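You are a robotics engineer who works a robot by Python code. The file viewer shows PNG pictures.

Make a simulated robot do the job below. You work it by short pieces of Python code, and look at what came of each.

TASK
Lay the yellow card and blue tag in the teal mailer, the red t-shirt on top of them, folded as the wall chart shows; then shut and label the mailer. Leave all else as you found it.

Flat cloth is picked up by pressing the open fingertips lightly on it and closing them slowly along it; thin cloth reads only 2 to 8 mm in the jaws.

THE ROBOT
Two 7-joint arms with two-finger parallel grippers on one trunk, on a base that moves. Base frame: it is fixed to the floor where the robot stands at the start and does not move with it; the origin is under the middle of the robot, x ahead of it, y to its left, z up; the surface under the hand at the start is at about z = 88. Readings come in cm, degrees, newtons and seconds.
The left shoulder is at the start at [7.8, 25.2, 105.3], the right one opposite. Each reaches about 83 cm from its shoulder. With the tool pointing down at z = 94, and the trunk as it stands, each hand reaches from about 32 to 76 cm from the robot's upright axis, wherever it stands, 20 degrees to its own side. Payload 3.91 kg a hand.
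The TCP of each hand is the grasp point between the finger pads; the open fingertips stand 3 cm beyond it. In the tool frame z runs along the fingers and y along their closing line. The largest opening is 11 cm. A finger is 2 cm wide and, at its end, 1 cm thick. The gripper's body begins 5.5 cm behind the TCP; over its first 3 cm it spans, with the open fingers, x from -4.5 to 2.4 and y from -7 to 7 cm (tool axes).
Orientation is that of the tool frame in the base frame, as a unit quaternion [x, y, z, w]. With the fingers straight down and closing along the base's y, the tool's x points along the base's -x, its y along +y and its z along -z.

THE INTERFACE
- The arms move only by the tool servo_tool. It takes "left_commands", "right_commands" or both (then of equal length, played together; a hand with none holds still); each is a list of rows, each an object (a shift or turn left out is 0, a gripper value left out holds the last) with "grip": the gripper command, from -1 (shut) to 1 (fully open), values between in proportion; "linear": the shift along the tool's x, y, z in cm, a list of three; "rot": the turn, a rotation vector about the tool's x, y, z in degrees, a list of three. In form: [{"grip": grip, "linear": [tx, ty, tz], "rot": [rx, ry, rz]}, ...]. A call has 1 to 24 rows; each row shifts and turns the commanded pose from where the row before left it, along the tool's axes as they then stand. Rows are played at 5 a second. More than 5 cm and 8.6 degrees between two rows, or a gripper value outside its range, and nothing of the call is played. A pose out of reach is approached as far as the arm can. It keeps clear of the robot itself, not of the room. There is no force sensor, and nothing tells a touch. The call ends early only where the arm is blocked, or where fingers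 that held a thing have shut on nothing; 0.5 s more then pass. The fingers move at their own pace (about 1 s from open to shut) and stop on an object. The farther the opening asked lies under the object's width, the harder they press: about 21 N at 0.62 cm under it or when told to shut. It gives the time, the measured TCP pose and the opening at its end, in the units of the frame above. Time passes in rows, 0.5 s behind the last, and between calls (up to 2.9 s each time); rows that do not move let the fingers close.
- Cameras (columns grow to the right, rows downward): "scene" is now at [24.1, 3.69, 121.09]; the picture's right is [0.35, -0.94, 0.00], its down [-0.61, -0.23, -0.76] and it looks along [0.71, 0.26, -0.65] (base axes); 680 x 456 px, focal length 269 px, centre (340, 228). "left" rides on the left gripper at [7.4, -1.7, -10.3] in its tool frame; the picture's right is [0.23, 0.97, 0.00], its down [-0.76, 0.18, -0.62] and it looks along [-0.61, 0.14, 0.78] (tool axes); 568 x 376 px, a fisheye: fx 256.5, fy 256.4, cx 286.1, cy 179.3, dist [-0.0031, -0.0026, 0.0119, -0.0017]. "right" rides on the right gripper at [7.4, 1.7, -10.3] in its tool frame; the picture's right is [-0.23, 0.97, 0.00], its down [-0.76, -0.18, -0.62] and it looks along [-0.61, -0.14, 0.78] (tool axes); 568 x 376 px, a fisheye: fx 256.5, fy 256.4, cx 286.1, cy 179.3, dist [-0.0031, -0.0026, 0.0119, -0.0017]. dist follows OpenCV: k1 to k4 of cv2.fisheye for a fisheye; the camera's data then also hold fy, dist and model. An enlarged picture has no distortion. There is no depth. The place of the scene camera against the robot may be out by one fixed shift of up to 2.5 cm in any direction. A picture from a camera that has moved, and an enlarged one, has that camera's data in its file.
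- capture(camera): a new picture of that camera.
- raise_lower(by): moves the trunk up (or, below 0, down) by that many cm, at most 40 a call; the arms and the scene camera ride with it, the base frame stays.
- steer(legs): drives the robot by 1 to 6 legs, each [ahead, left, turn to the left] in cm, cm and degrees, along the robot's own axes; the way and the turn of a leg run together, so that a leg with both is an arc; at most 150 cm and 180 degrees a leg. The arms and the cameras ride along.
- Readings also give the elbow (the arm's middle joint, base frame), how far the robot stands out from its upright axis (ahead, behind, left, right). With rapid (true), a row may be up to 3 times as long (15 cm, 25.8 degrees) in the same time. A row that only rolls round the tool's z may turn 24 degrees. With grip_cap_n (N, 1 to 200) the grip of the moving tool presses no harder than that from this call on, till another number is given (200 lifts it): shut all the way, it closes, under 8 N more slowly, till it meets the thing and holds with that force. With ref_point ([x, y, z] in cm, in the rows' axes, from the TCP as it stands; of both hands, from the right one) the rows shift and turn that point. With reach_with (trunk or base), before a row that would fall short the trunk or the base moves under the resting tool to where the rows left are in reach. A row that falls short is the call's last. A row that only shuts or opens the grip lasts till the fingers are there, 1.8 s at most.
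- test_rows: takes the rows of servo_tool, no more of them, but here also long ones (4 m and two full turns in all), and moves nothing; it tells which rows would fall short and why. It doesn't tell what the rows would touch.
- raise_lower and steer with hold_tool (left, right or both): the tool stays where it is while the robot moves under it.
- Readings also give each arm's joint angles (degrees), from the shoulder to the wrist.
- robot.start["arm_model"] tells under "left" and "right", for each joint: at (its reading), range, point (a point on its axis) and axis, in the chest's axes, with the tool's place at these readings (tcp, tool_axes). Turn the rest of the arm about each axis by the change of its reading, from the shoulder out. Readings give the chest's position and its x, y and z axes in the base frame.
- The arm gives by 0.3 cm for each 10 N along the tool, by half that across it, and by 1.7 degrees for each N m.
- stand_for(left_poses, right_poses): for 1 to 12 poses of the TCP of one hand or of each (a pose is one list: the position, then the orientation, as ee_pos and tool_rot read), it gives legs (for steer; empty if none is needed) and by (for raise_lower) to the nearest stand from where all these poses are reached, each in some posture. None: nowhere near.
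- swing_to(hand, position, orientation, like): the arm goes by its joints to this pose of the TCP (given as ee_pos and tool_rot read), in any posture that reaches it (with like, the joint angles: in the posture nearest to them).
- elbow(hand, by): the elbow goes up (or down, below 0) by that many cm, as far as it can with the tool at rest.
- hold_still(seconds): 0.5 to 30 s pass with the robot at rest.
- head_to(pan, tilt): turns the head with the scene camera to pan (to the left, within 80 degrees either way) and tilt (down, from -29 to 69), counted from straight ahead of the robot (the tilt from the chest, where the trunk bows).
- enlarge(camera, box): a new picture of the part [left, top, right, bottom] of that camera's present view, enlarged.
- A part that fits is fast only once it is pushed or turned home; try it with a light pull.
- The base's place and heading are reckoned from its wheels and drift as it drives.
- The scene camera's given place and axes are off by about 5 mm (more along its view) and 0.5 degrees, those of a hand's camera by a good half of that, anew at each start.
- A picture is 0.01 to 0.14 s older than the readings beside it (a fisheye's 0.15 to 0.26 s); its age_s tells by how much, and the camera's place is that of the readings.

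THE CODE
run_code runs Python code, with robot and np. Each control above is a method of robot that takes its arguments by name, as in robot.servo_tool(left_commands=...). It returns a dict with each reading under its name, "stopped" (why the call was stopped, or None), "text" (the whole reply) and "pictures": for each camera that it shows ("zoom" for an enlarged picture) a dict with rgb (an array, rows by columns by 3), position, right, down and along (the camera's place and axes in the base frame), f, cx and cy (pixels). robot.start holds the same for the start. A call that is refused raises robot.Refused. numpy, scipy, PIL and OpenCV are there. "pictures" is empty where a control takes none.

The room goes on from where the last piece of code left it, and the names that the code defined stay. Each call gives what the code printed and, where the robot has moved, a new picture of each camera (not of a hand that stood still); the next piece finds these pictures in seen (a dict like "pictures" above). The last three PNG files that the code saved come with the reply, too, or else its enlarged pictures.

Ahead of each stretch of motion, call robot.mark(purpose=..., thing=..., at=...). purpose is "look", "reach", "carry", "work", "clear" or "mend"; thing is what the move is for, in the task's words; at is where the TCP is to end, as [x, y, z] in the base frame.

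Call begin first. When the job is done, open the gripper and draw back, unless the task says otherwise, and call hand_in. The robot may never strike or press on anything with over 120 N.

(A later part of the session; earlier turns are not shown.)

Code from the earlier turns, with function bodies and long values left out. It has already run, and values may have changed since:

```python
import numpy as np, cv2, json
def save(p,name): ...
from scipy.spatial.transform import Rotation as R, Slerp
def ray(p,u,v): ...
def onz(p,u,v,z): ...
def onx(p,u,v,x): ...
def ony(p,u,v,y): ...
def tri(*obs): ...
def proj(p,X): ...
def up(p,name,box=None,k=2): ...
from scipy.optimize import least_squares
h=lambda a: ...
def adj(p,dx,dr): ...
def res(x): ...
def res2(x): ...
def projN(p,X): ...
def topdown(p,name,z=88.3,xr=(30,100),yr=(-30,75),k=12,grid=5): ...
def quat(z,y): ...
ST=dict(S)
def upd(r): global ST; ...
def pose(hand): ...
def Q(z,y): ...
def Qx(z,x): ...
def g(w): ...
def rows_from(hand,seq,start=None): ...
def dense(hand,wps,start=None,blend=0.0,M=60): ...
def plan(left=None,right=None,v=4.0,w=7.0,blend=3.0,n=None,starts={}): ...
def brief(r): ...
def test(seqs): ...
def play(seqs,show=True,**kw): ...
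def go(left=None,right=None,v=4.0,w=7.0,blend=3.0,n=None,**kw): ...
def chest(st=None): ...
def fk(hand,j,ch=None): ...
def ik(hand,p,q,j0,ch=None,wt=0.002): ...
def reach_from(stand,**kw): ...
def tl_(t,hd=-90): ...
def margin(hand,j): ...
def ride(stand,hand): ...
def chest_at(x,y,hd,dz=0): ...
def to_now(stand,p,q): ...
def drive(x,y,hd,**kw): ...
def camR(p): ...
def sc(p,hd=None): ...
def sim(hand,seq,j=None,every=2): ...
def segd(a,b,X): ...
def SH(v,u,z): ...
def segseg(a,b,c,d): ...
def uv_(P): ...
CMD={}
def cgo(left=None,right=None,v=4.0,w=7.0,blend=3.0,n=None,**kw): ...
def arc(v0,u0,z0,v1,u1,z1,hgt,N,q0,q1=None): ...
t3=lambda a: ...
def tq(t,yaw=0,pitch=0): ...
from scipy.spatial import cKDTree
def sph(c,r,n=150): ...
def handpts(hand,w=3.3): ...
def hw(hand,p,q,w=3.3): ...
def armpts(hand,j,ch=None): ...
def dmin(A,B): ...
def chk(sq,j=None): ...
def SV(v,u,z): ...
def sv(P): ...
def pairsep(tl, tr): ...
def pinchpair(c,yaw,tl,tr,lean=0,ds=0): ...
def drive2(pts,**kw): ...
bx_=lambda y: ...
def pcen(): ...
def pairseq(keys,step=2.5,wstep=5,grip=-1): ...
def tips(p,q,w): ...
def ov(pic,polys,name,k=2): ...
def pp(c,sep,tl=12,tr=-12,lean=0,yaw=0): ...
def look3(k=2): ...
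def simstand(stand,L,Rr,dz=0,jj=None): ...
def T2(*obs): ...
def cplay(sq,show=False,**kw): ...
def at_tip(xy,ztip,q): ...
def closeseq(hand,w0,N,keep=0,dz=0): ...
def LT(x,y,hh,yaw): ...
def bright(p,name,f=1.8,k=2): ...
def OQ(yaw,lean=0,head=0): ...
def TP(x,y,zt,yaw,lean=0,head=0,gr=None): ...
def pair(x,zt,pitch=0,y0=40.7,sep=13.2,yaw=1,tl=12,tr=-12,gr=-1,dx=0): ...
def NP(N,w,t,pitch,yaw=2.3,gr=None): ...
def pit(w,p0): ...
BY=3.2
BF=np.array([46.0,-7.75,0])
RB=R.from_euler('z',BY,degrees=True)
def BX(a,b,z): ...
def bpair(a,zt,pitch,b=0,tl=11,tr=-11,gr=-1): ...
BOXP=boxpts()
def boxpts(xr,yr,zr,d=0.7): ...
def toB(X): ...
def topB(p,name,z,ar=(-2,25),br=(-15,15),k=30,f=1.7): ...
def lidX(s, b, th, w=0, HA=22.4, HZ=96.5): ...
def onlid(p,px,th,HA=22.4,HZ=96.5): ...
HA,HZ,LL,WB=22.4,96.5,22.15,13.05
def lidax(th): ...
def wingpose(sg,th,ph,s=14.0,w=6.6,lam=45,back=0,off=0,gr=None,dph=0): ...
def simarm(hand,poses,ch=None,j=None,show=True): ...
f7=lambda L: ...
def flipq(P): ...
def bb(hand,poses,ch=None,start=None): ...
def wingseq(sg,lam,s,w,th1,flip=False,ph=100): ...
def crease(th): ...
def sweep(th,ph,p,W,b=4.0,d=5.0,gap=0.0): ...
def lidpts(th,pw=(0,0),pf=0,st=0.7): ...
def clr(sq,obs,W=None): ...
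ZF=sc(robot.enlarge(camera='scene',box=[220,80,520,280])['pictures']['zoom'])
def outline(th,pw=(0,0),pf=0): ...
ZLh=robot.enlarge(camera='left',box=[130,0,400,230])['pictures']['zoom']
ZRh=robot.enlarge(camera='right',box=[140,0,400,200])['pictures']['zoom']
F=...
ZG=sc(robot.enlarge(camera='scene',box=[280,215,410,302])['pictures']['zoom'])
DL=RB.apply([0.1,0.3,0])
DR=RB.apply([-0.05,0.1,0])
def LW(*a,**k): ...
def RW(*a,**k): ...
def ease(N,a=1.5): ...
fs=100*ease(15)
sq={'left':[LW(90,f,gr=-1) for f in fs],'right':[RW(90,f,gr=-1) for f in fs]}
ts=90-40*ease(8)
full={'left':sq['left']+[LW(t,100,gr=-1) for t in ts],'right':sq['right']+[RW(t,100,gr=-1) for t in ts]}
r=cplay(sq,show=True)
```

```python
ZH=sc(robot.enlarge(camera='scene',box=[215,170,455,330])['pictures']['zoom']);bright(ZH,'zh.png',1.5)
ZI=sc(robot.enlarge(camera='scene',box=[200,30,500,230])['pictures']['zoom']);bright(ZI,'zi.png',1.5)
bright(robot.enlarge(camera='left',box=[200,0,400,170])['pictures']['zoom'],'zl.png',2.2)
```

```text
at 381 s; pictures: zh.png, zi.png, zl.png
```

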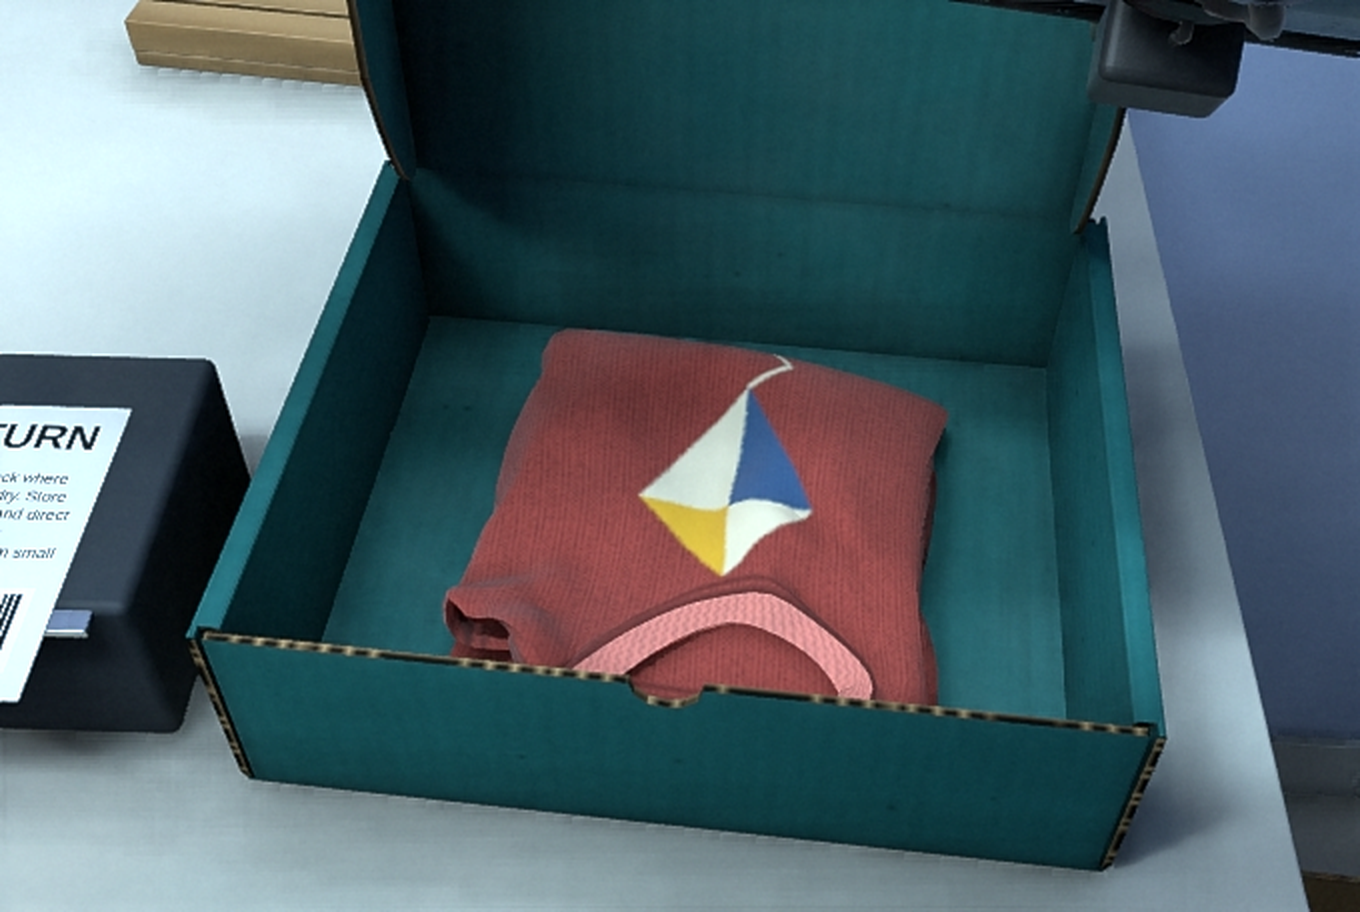

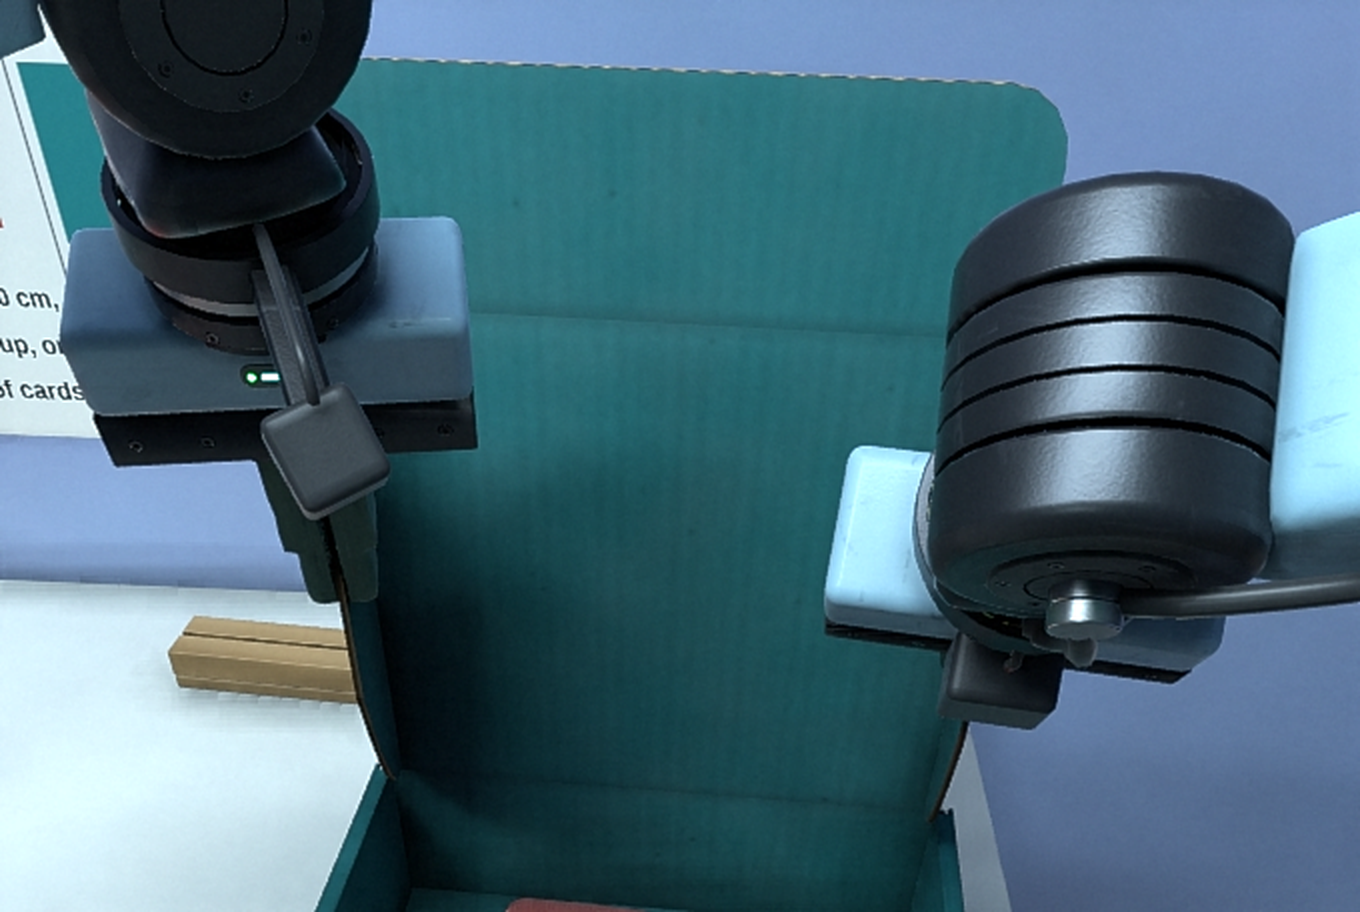

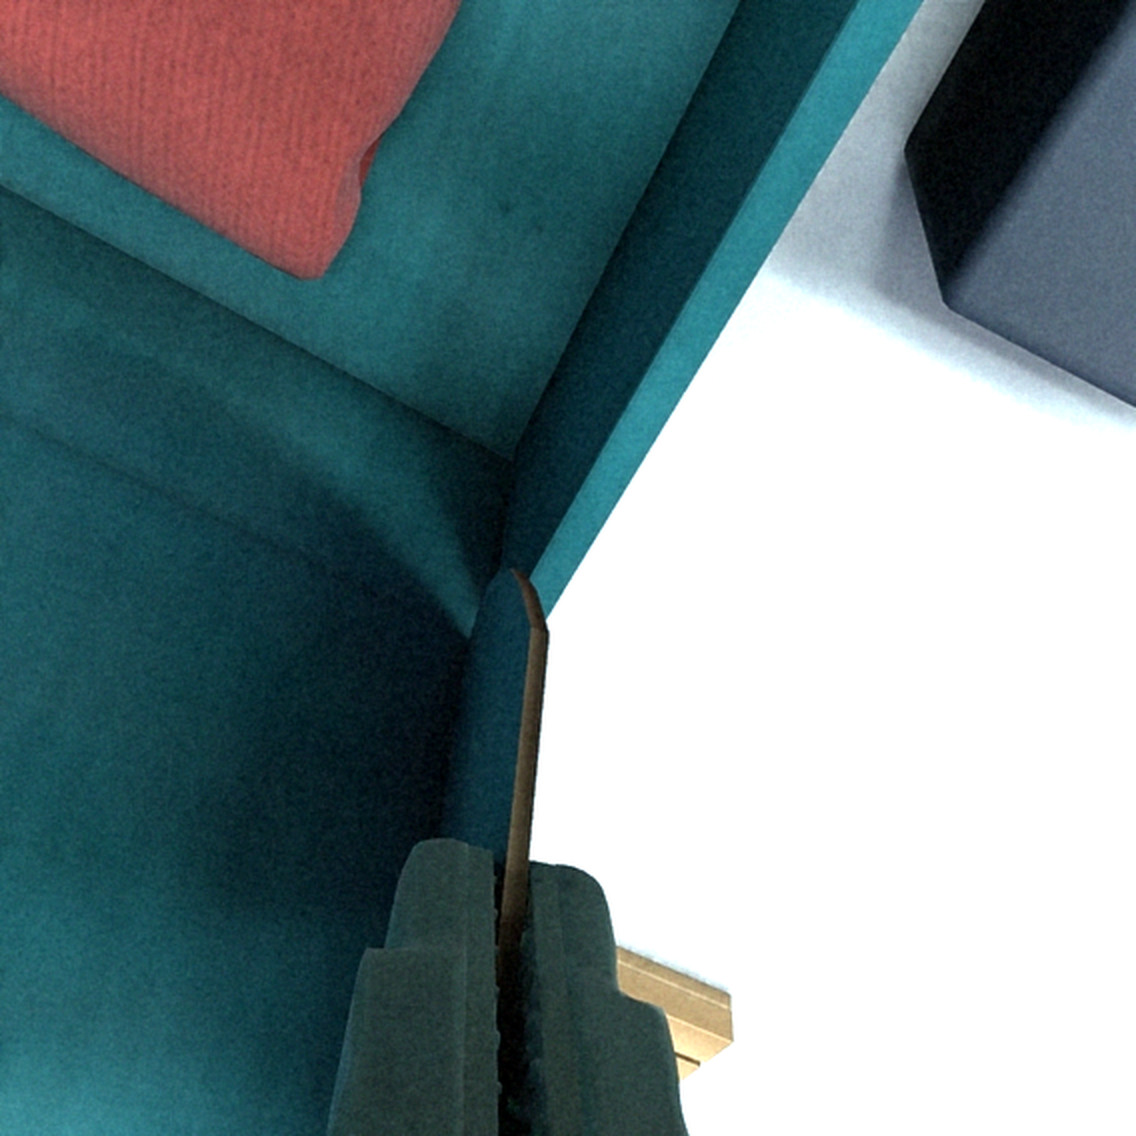

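```python
MODEL={'FLt':(0,13.92,96.5),'FRt':(0,-13.85,96.5),'FLb':(-0.08,14.28,88.2),'FRb':(-0.06,-14.1,88.2),'BLi':(22.2,13.1,88.5),'BRi':(22.2,-13.1,88.5),'BLt':(22.5,14.3,96.5),'BRt':(22.5,-14.3,96.5)}
obs={'FLt':(204,635),'FRt':(1151,731),'FLb':(247,777),'FRb':(1104,870),'BLi':(429,316),'BRi':(1046,368),'BLt':(385,161),'BRt':(1106,220)}
for k,v in obs.items():print(k,toB(onz(ZH,*h(v),MODEL[k][2])))
print('before',toB(onz(ZF,*h((328,673)),88.5)),toB(onz(ZF,*h((820,696)),88.5)),toB(onz(ZF,*h((288,550)),96.5)))
def fitbox(pic,obs,show=True):
    A=np.array([MODEL[k][:2] for k in obs]);Bp=np.array([onz(pic,*h(v),MODEL[k][2])[:2] for k,v in obs.items()])
    def f(x):
        c,s=np.cos(np.radians(x[2])),np.sin(np.radians(x[2]));return (A@np.array([[c,s],[-s,c]])+x[:2]-Bp).ravel()
    s=least_squares(f,[46,-7,0]);print('box',s.x.round(2),'res',np.abs(s.fun).max().round(2));return s.x
bx=fitbox(ZH,obs)
```

```text
FLt [ 0.89 15.43 96.5 ]
FRt [ -0.53 -12.3   96.5 ]
FLb [ 0.84 15.81 88.2 ]
FRb [ -0.63 -12.56  88.2 ]
BLi [22.97 13.81 88.5 ]
BRi [ 21.66 -12.85  88.5 ]
BLt [23.62 14.78 96.5 ]
BRt [ 22.02 -13.88  96.5 ]
before [22.13 13.3  88.5 ] [ 22.24 -13.23  88.5 ] [22.69 14.51 96.5 ]
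box [46.12 -6.18  0.32] res 0.28
at 381 s; pictures: none, as the robot has not moved
```

```python
def setbox(bx):
    global BF,BY,RB
    BF=np.array([bx[0],bx[1],0.]);BY=float(bx[2]);RB=R.from_euler('z',BY,degrees=True)
setbox(bx)
print([ (t,onlid(ZI,(1010,81),t).tolist(),onlid(ZI,(700,323),t).tolist()) for t in(88,90,92)])
print(toB(CMD['left'][0]),toB(CMD['right'][0]))
def tilt(P_,dth):
    Rr=R.from_rotvec(RB.apply([0,-1,0])*np.radians(dth));H=BX(HA,0,HZ)
    return (H+Rr.apply(P_[0]-H),Rr*P_[1],-1)
L90,R90=CMD['left'],CMD['right']
ts=40*ease(9)
sq={'left':[tilt(L90,t) for t in ts],'right':[tilt(R90,t) for t in ts]}
print(toB(sq['left'][-1][0]),toB(sq['right'][-1][0]))
test(sq)
```

```text
[(88, [30.16, -10.17], [22.45, -0.94]), (90, [29.95, -10.33], [22.16, -0.9]), (92, [29.78, -10.48], [21.9, -0.86])]
[ 15.23  11.43 113.  ] [ 16.29 -12.56 110.5 ]
[  6.3   11.43 104.53] [  8.72 -12.56 103.3 ]
TEST 9 rows: every row is in reach
at 381 s; pictures: scene
```

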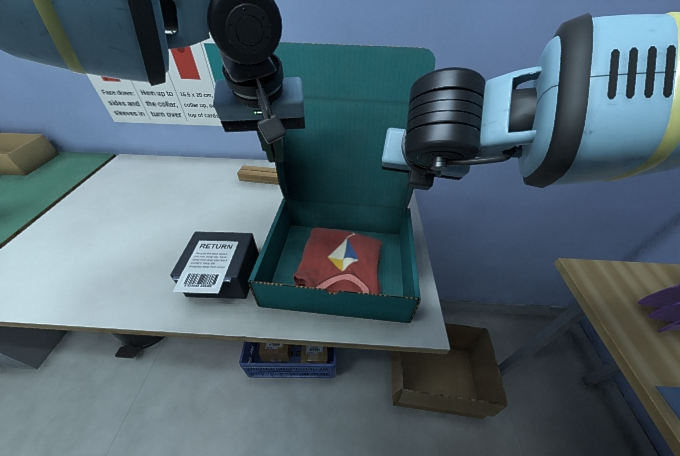

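```python
def tilt(P_,dth,da=0):
    Rr=R.from_rotvec(RB.apply([0,-1,0])*np.radians(dth));H=BX(HA+da,0,HZ)
    return (H+Rr.apply(P_[0]-H),Rr*P_[1],-1)
sq={'left':[tilt(L90,t,-0.2) for t in ts],'right':[tilt(R90,t,0.15) for t in ts]}
robot.mark(purpose='work',thing='lid of the teal mailer',at=[float(x) for x in sq['right'][-1][0]])
r=cplay(sq,show=True);P=look3()
```

```text
left at [ 52.26   5.29 104.69] err [-0.06  0.01  0.03] 0.4 w 0.31 | right at [ 54.85 -18.55 103.31] err [-0.1   0.14  0.11] 0.6 w 0.27 |
t 383.2 stopped None
  left [52.26, 5.29, 104.69] [-0.11, 0.86, -0.019, 0.498] w 0.31 elb [34.12, 30.2, 130.1] j [133.9, 31.7, -127.3, 132.8, 29.4, -80.7, 130.2]
  right [54.85, -18.55, 103.31] [0.735, -0.056, 0.676, -0.002] w 0.27 elb [41.09, -37.17, 127.9] j [127.8, 6.4, -137.6, 121.4, -164.2, 103.8, 146.2]
  base [3.11, -11.5, 2.3] chest [5.87, -11.42, 120.47]
at 383 s; pictures: scene, right, left, s.png, l.png, r.png
```

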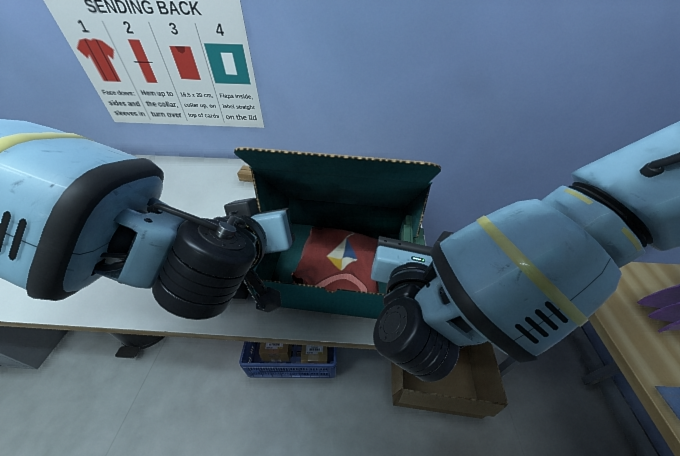

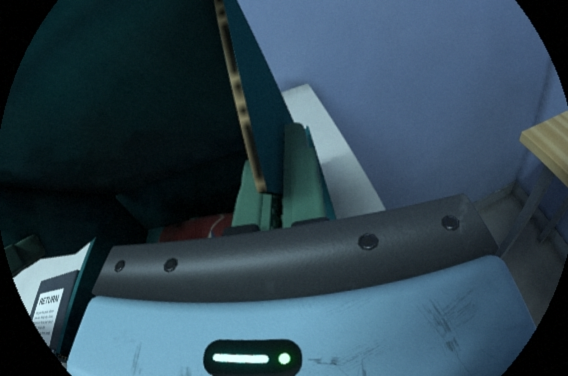

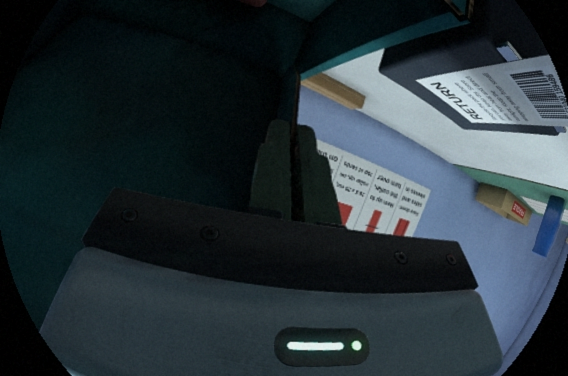

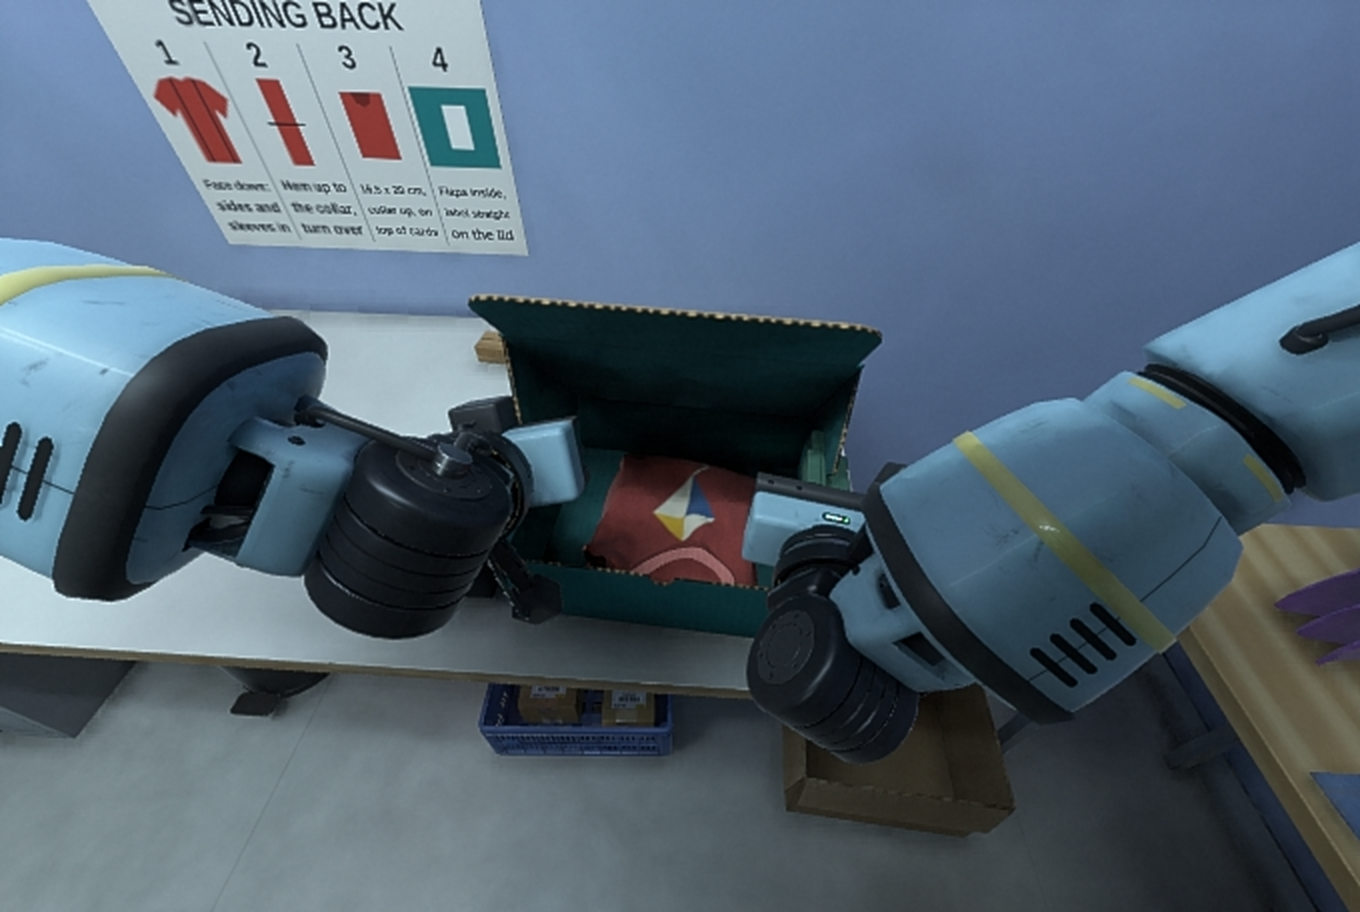

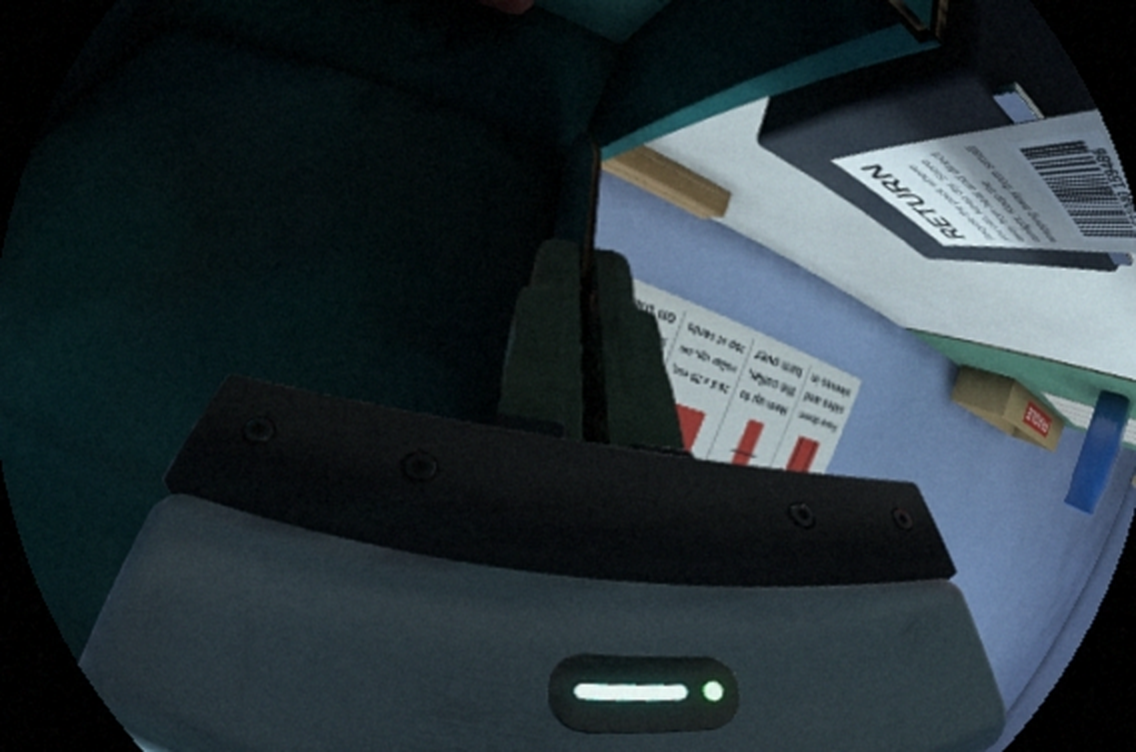

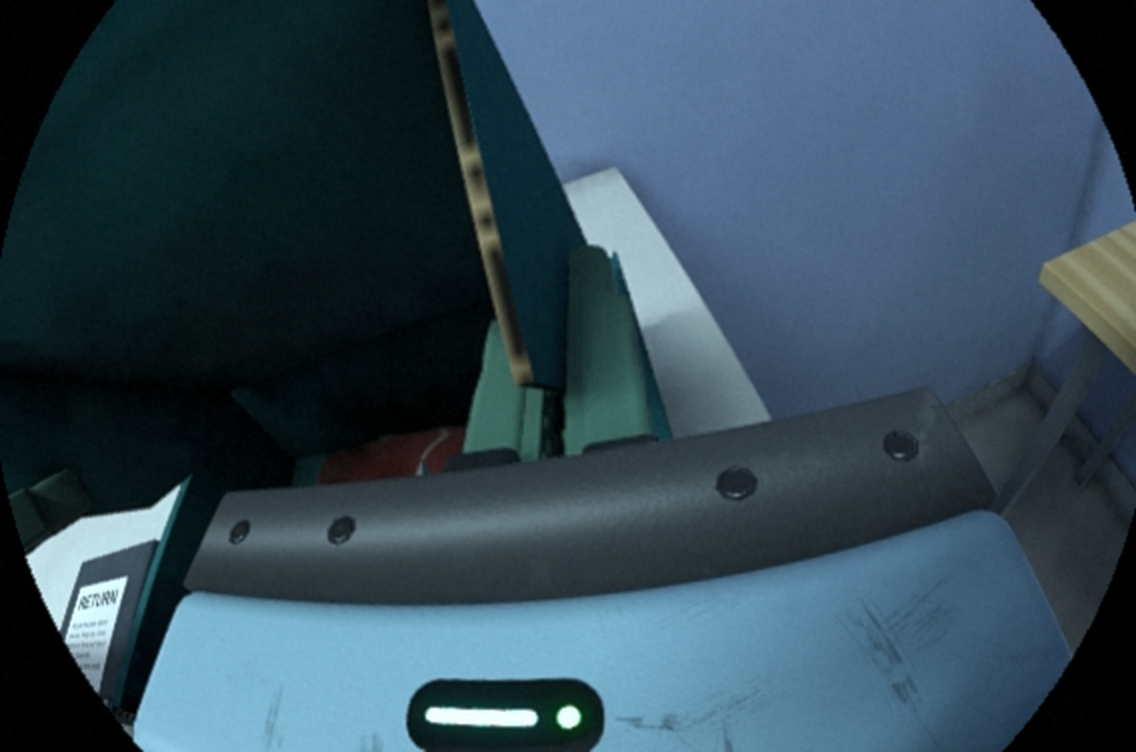

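```python
S2=sc(P['scene']);ov(S2,outline(50,(103,97)),'o.png')
pL,qL=CMD['left']
def SW(*a,**k): return sweep(*a,**k)[0]
bq=lambda yaw,pit:tq(0,BY+yaw,0)*R.identity() if pit is None else R.from_euler('z',BY,degrees=True)*R.from_euler('y',-pit,degrees=True)*tq(0,yaw,0)
Lp=[(pL-qL.apply([0,0,6]),qL,g(2.4)),(BX(-2,13,117),bq(60,42),g(4)),(BX(2,10,127),bq(20,27),g(7)),SW(50,0,20,8,d=5.5,gap=2.0)]
sq=plan(left=Lp,v=4,w=8,blend=3,starts={'left':(pL,qL)})
sq['left']=[(pL,qL,g(2.4))]+[(p,q,max(gr,g(2.4))) for p,q,gr in sq['left']]
OB=np.vstack(list(lidpts(50,(103,97)).values())+[BOXP]);clr(sq,OB)
swp=[SW(50,f,20+2*f/108,8 if f<80 else 8-1.5*(f-80)/28,d=5.5-0.6*f/108) for f in np.linspace(0,108,10)]
full={'left':sq['left']+swp};test(full);chk(full)
```

```text
left [1.2, 1.2, 1.2, 2.4, 3.4, 4.5, 5.0, 4.5, 3.7, 2.2, 0.4, 1.5, 2.8, 3.5, 3.4, 1.6, 1.5, 2.2] [ 150.   20. -108.   87.  110.  -80.  -28.]
TEST 28 rows: every row is in reach
clear [8.7, 8.7, 8.9, 10.1, 11.5, 12.9, 14.0, 15.4, 16.7, 17.1, 17.4, 17.9, 18.6, 19.4, 19.4, 18.3, 17.0, 16.4, 15.0, 14.2, 13.3, 12.4, 11.6, 10.8, 10.2, 9.8, 9.5, 9.3]
{'left': array([ 145.,   23., -113.,  104.,   99.,  -69.,  -15.]), 'right': array([ 128.,    6., -138.,  121., -164.,  104.,  146.])}
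at 383 s; pictures: scene, o.png
```

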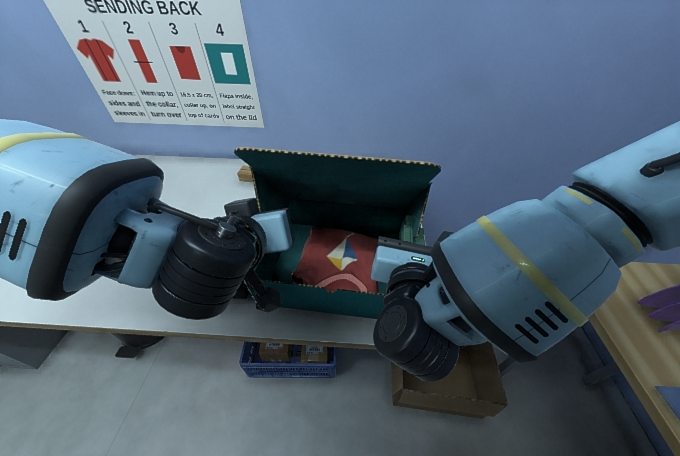

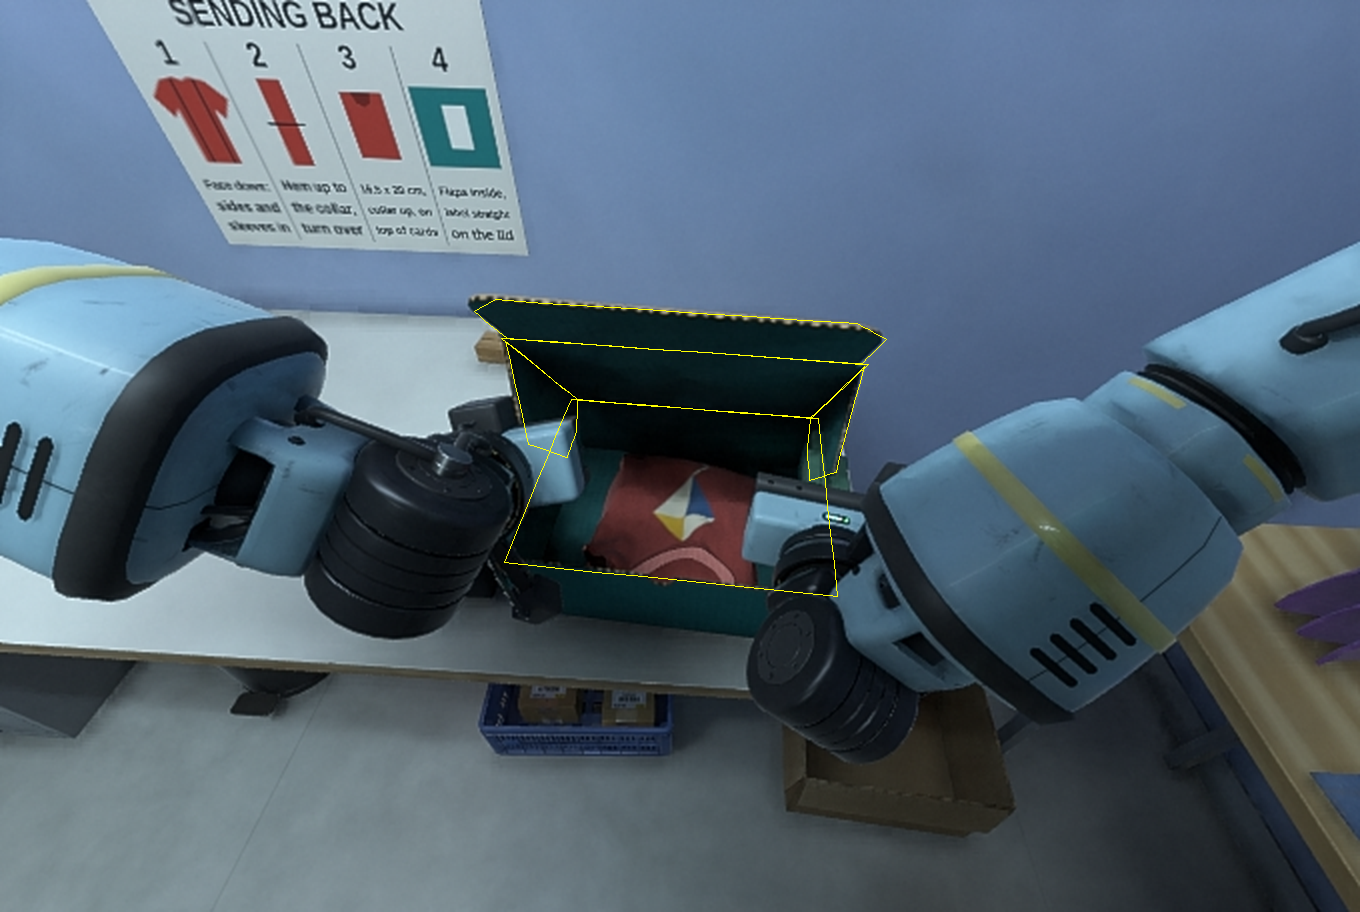

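```python
Lp=[(pL-qL.apply([0,0,6]),qL,g(2.4)),(BX(-3,15,118),bq(60,42),g(3)),(BX(0.5,12,128.5),bq(22,27),g(6)),(BX(7,6,127),bq(4,21),g(8)),SW(50,0,20,8,d=5.5,gap=2.0)]
sq=plan(left=Lp,v=4.2,w=8.2,blend=3,starts={'left':(pL,qL)})
sq['left']=[(pL,qL,g(2.4))]+[(p,q,max(gr,g(2.4))) for p,q,gr in sq['left']]
clr(sq,OB);test(sq)
for rw in rows_from('left',sq['left'],(pL,qL)):
    assert np.linalg.norm(rw['rot'])<8.6 and np.linalg.norm(rw['linear'])<5,rw
robot.mark(purpose='reach',thing='front flap of the teal mailer',at=[float(x) for x in Lp[-1][0]])
r=cplay(sq,show=True);P=look3()
S2=sc(P['scene']);ov(S2,outline(50,(95,97)),'s.png');ov(P['left'],outline(50,(95,97)),'l.png');bright(P['right'],'r.png',2)
```

```text
left [1.2, 1.2, 1.2, 2.5, 3.9, 5.3, 5.4, 5.1, 4.4, 3.1, 2.9, 4.1, 5.1, 5.7, 4.6, 3.1, 2.1, 2.2] [ 150.   20. -108.   87.  110.  -80.  -28.]
TEST 18 rows: left hand would fall short: row 5, 6, 7, 8, 9 (row 5: joint 4 at its end (1 is at the shoulder); short by 2.1 cm and 8.0 degrees; another posture of the arm reaches the last pose; with reach_with the robot looks for a place from which the rows are in reach)
STOPPED None ['left hand out of reach, approached as far as the arm can: row 4 (row 4: joint 4 at its end (1 is at the shoulder); short by 0.4 cm and 1.0 degrees)'] chunk at 0
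t 384.7 stopped None
  left [46.67, 5.37, 109.35] [-0.058, 0.877, 0.001, 0.477] w 2.41 elb [31.31, 31.49, 134.3] j [143.0, 34.6, -123.6, 143.7, 40.9, -83.1, 123.9]
  right [54.91, -18.69, 103.25] [0.736, -0.059, 0.674, -0.002] w 0.27 elb [40.99, -37.19, 128.0] j [127.7, 6.5, -137.7, 121.3, -164.0, 103.5, 146.6]
  base [3.11, -11.5, 2.3] chest [5.85, -11.43, 120.56]
at 385 s; pictures: scene, left, s.png, l.png, r.png
```

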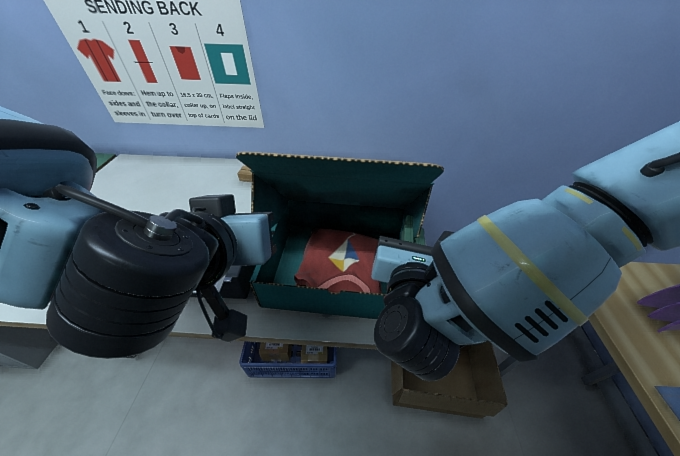

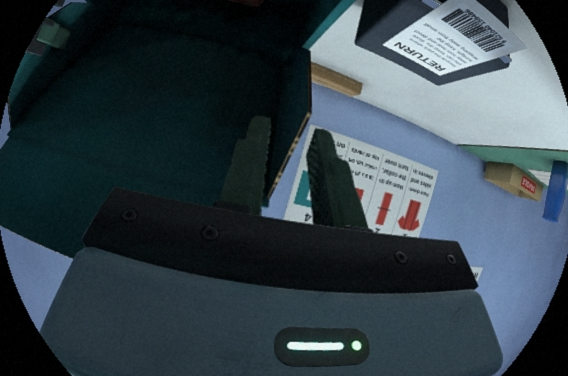

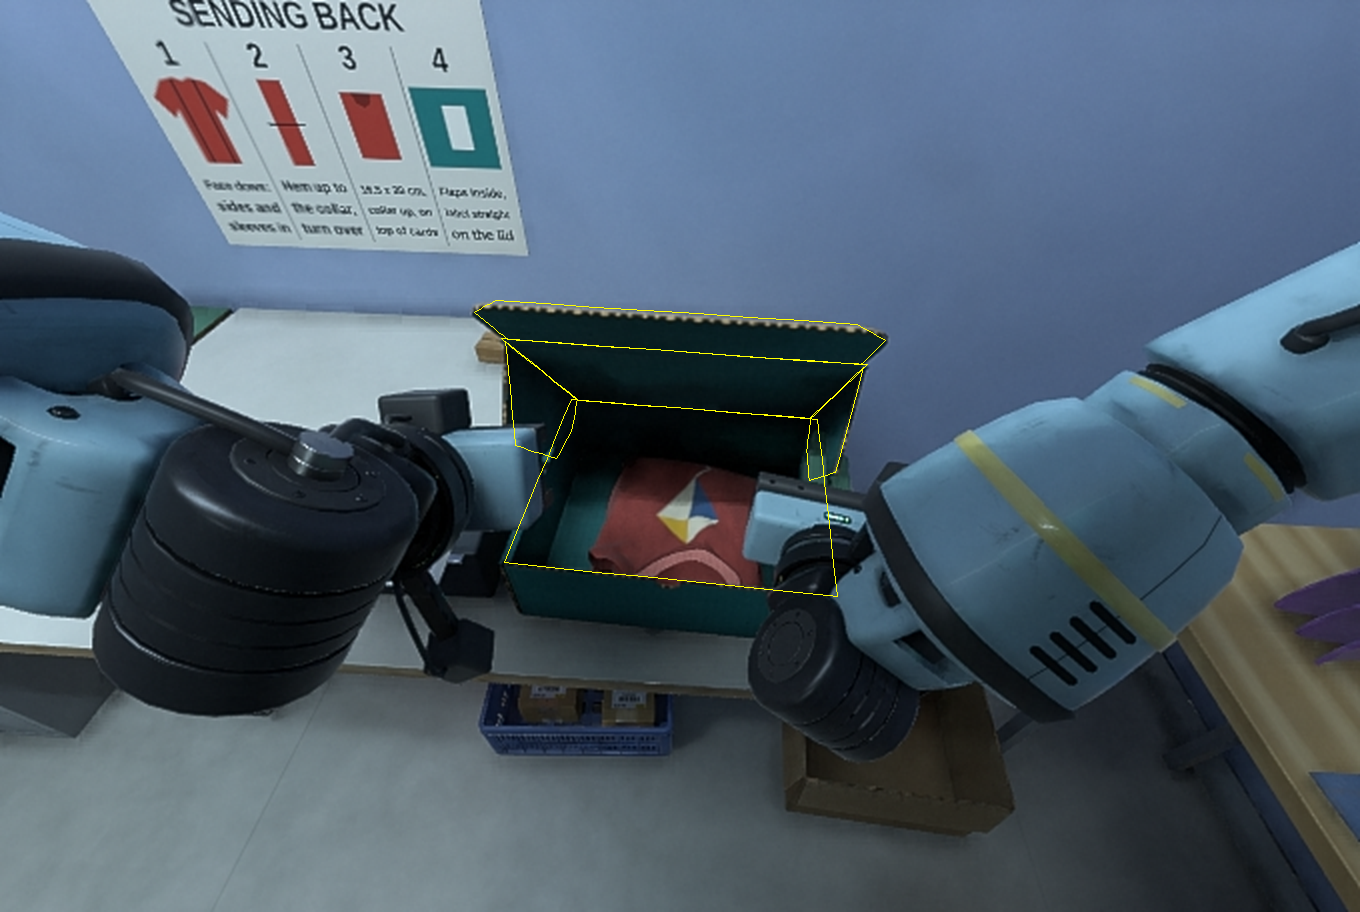

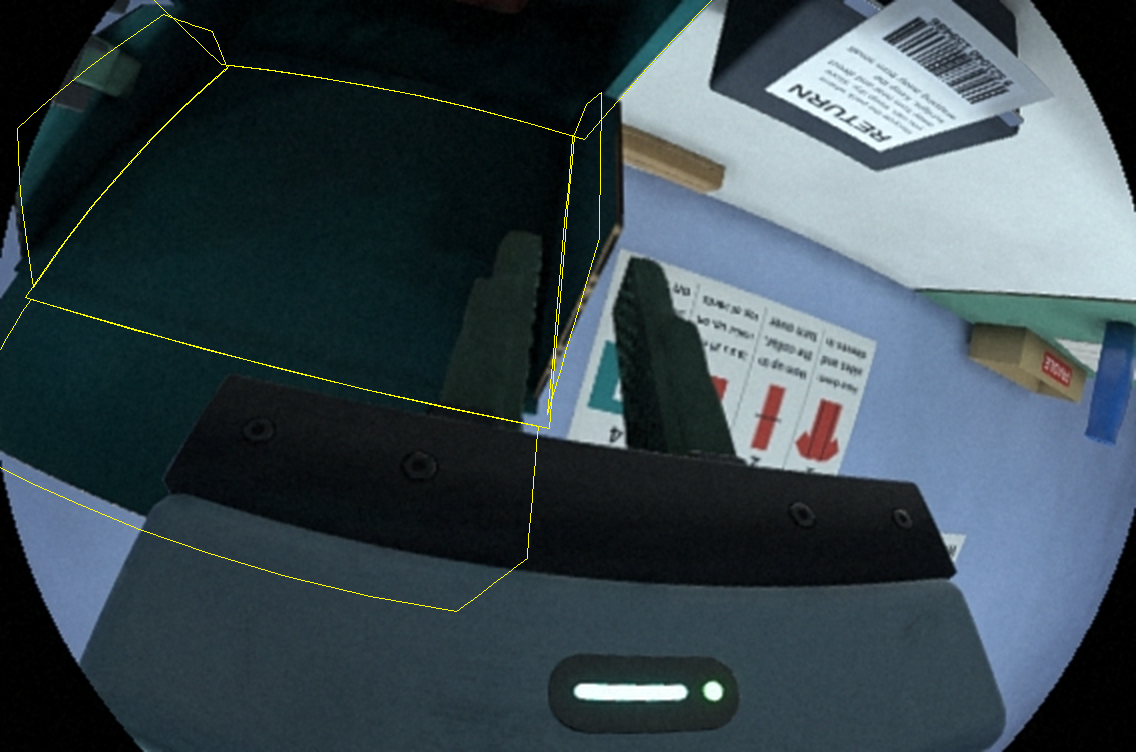

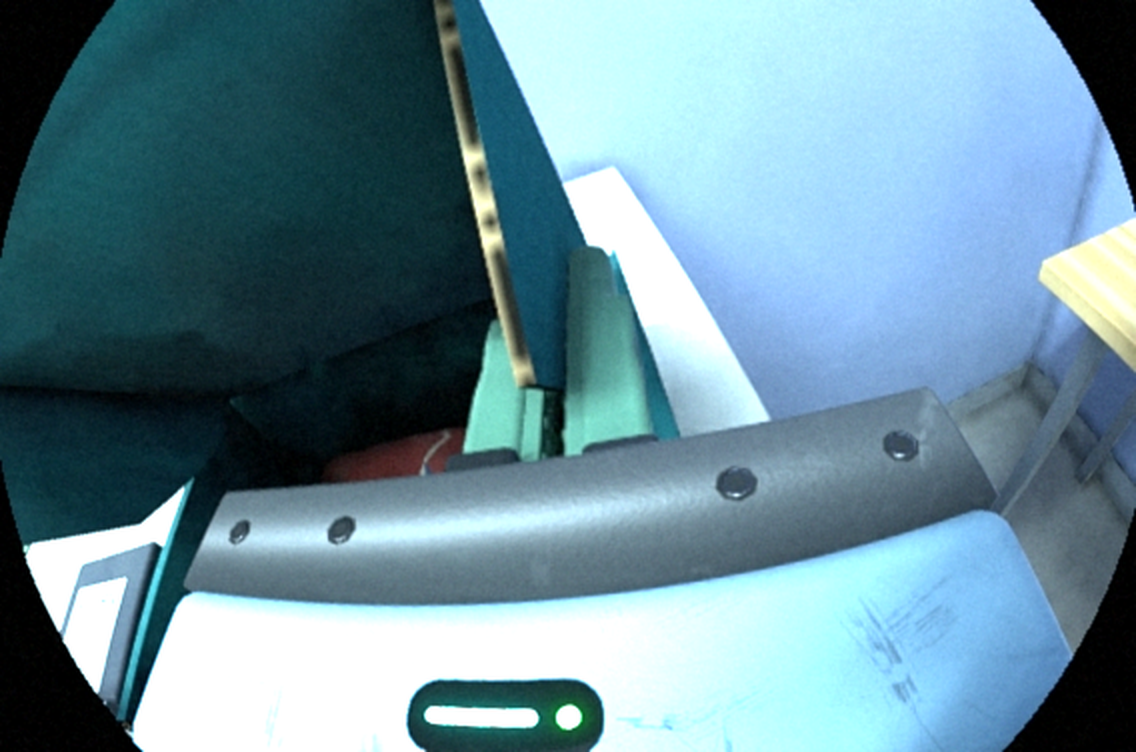

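```python
def ok(seqs):
    N=len(next(iter(seqs.values())))
    st=int(np.ceil(N/24));idx=list(range(N-1,-1,-st))[::-1]
    t=robot.test_rows(**{k+'_commands':rows_from(k,[s[i] for i in idx]) for k,s in seqs.items()})['text'].split('\nat ')[0]
    if t!='every row is in reach':print(t[:300])
    return t=='every row is in reach'
OB=np.vstack(list(lidpts(49.3,(89,97)).values())+[BOXP]);TO=cKDTree(OB)
pL,qL=pose('left');print(toB(pL))
sh=fk('left',np.array(ST['left_joint angles']))[2];print(sh[1],sh[5],np.linalg.norm(sh[1]-sh[5]),qL.inv().apply(sh[5]-pL))
wofs=qL.inv().apply(sh[5]-pL);d0=np.linalg.norm(sh[1]-sh[5])
HP=handpts('left',2.4)[::3]
endp=SW(49.3,0,20,8,d=5.5,gap=2.0)
def mk(x):
    return [(BX(*x[0:3]),bq(x[3],x[4]),g(2.4)),(BX(*x[5:8]),bq(x[8],x[9]),g(3)),(BX(7,6,126),bq(4,21),g(7.5)),endp]
def score(x):
    s=plan(left=mk(x),v=4.2,w=8.0,blend=3,starts={'left':(pL,qL)})['left']
    c=[TO.query(q.apply(HP)+p)[0].min() for p,q,_ in s[:-3]]
    d=[np.linalg.norm(p+q.apply(wofs)-sh[1])-d0-min(0.4*(i+1),1.5) for i,(p,q,_) in enumerate(s)]
    L=np.sum(np.linalg.norm(np.diff([p for p,_,_ in s],axis=0),axis=1))
    return len(s)+L/8+20*max(0,2.3-min(c))+20*max(0,-min(d)),min(c),min(d),len(s)
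rng=np.random.default_rng(0);x=np.array([1,16,113,80,45,2,17,123,35,25.]);best=score(x)
for it in range(260):
    y=x+rng.normal(size=10)*np.array([1,1,1,4,3]*2)*(1.2 if it<130 else 0.5);s=score(y)
    if s[0]<best[0]:x,best=y,s
print(x.round(1),best)
sq=plan(left=mk(x),v=4.2,w=8.0,blend=3,starts={'left':(pL,qL)});clr(sq,OB);print(ok(sq))
```

```text
[  0.61  11.55 109.35]
[  6.86  13.82 119.88] [ 30.78   4.31 119.72] 25.737156303646746 [ -0.02   0.02 -19.01]
[  2.   15.7 113.   84.8  43.6   1.4  20.1 125.   33.5  20.9] (np.float64(19.332196353857825), np.float64(2.432717962800048), np.float64(0.0154245311861686), 15)
left [2.2, 2.4, 2.2, 3.1, 2.6, 2.5, 3.3, 3.9, 4.9, 4.8, 2.7, 2.4, 2.2, 2.1, 2.2] [ 150.   20. -108.   88.  110.  -80.  -28.]
True
at 385 s; pictures: scene
```

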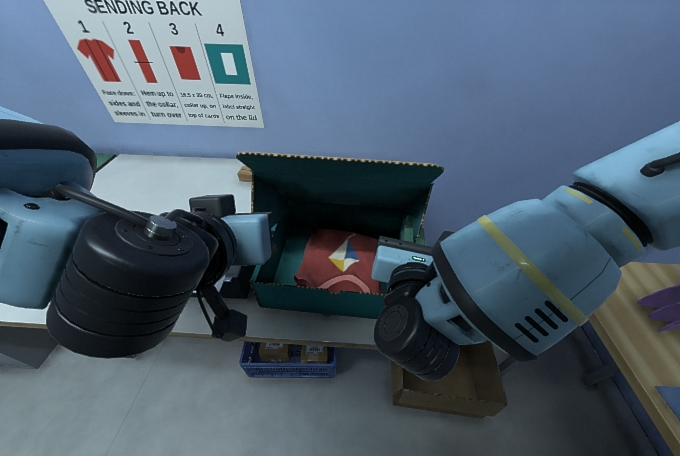

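```python
def lim(sq):
    for k,s in sq.items():
        for rw in rows_from(k,s,CMD.get(k)):
            assert np.linalg.norm(rw['rot'])<8.6 and np.linalg.norm(rw['linear'])<5,(k,rw)
sq=plan(left=mk(x),v=4.0,w=7.6,blend=3,starts={'left':(pL,qL)});lim(sq)
if ok(sq):
    r=cplay(sq,show=True);P=look3()
    S2=sc(P['scene']);ov(S2,outline(49.3,(89,97)),'s.png');ov(P['left'],outline(49.3,(89,97)),'l.png')
```

```text
left at [ 55.67  -2.09 123.49] err [ 0.01  0.04 -0.04] 0.3 w 8.09 |
t 388.5 stopped None
  left [55.67, -2.09, 123.49] [0.696, 0.696, 0.123, 0.122] w 8.09 elb [33.51, 24.09, 137.2] j [143.4, 21.4, -98.8, 88.5, 103.0, -86.2, -26.2]
  right [54.92, -18.68, 103.25] [0.736, -0.059, 0.674, -0.001] w 0.27 elb [40.99, -37.19, 128.0] j [127.8, 6.5, -137.6, 121.2, -163.9, 103.5, 146.5]
  base [3.11, -11.5, 2.3] chest [5.85, -11.43, 120.53]
at 389 s; pictures: scene, left, r.png, s.png, l.png
```

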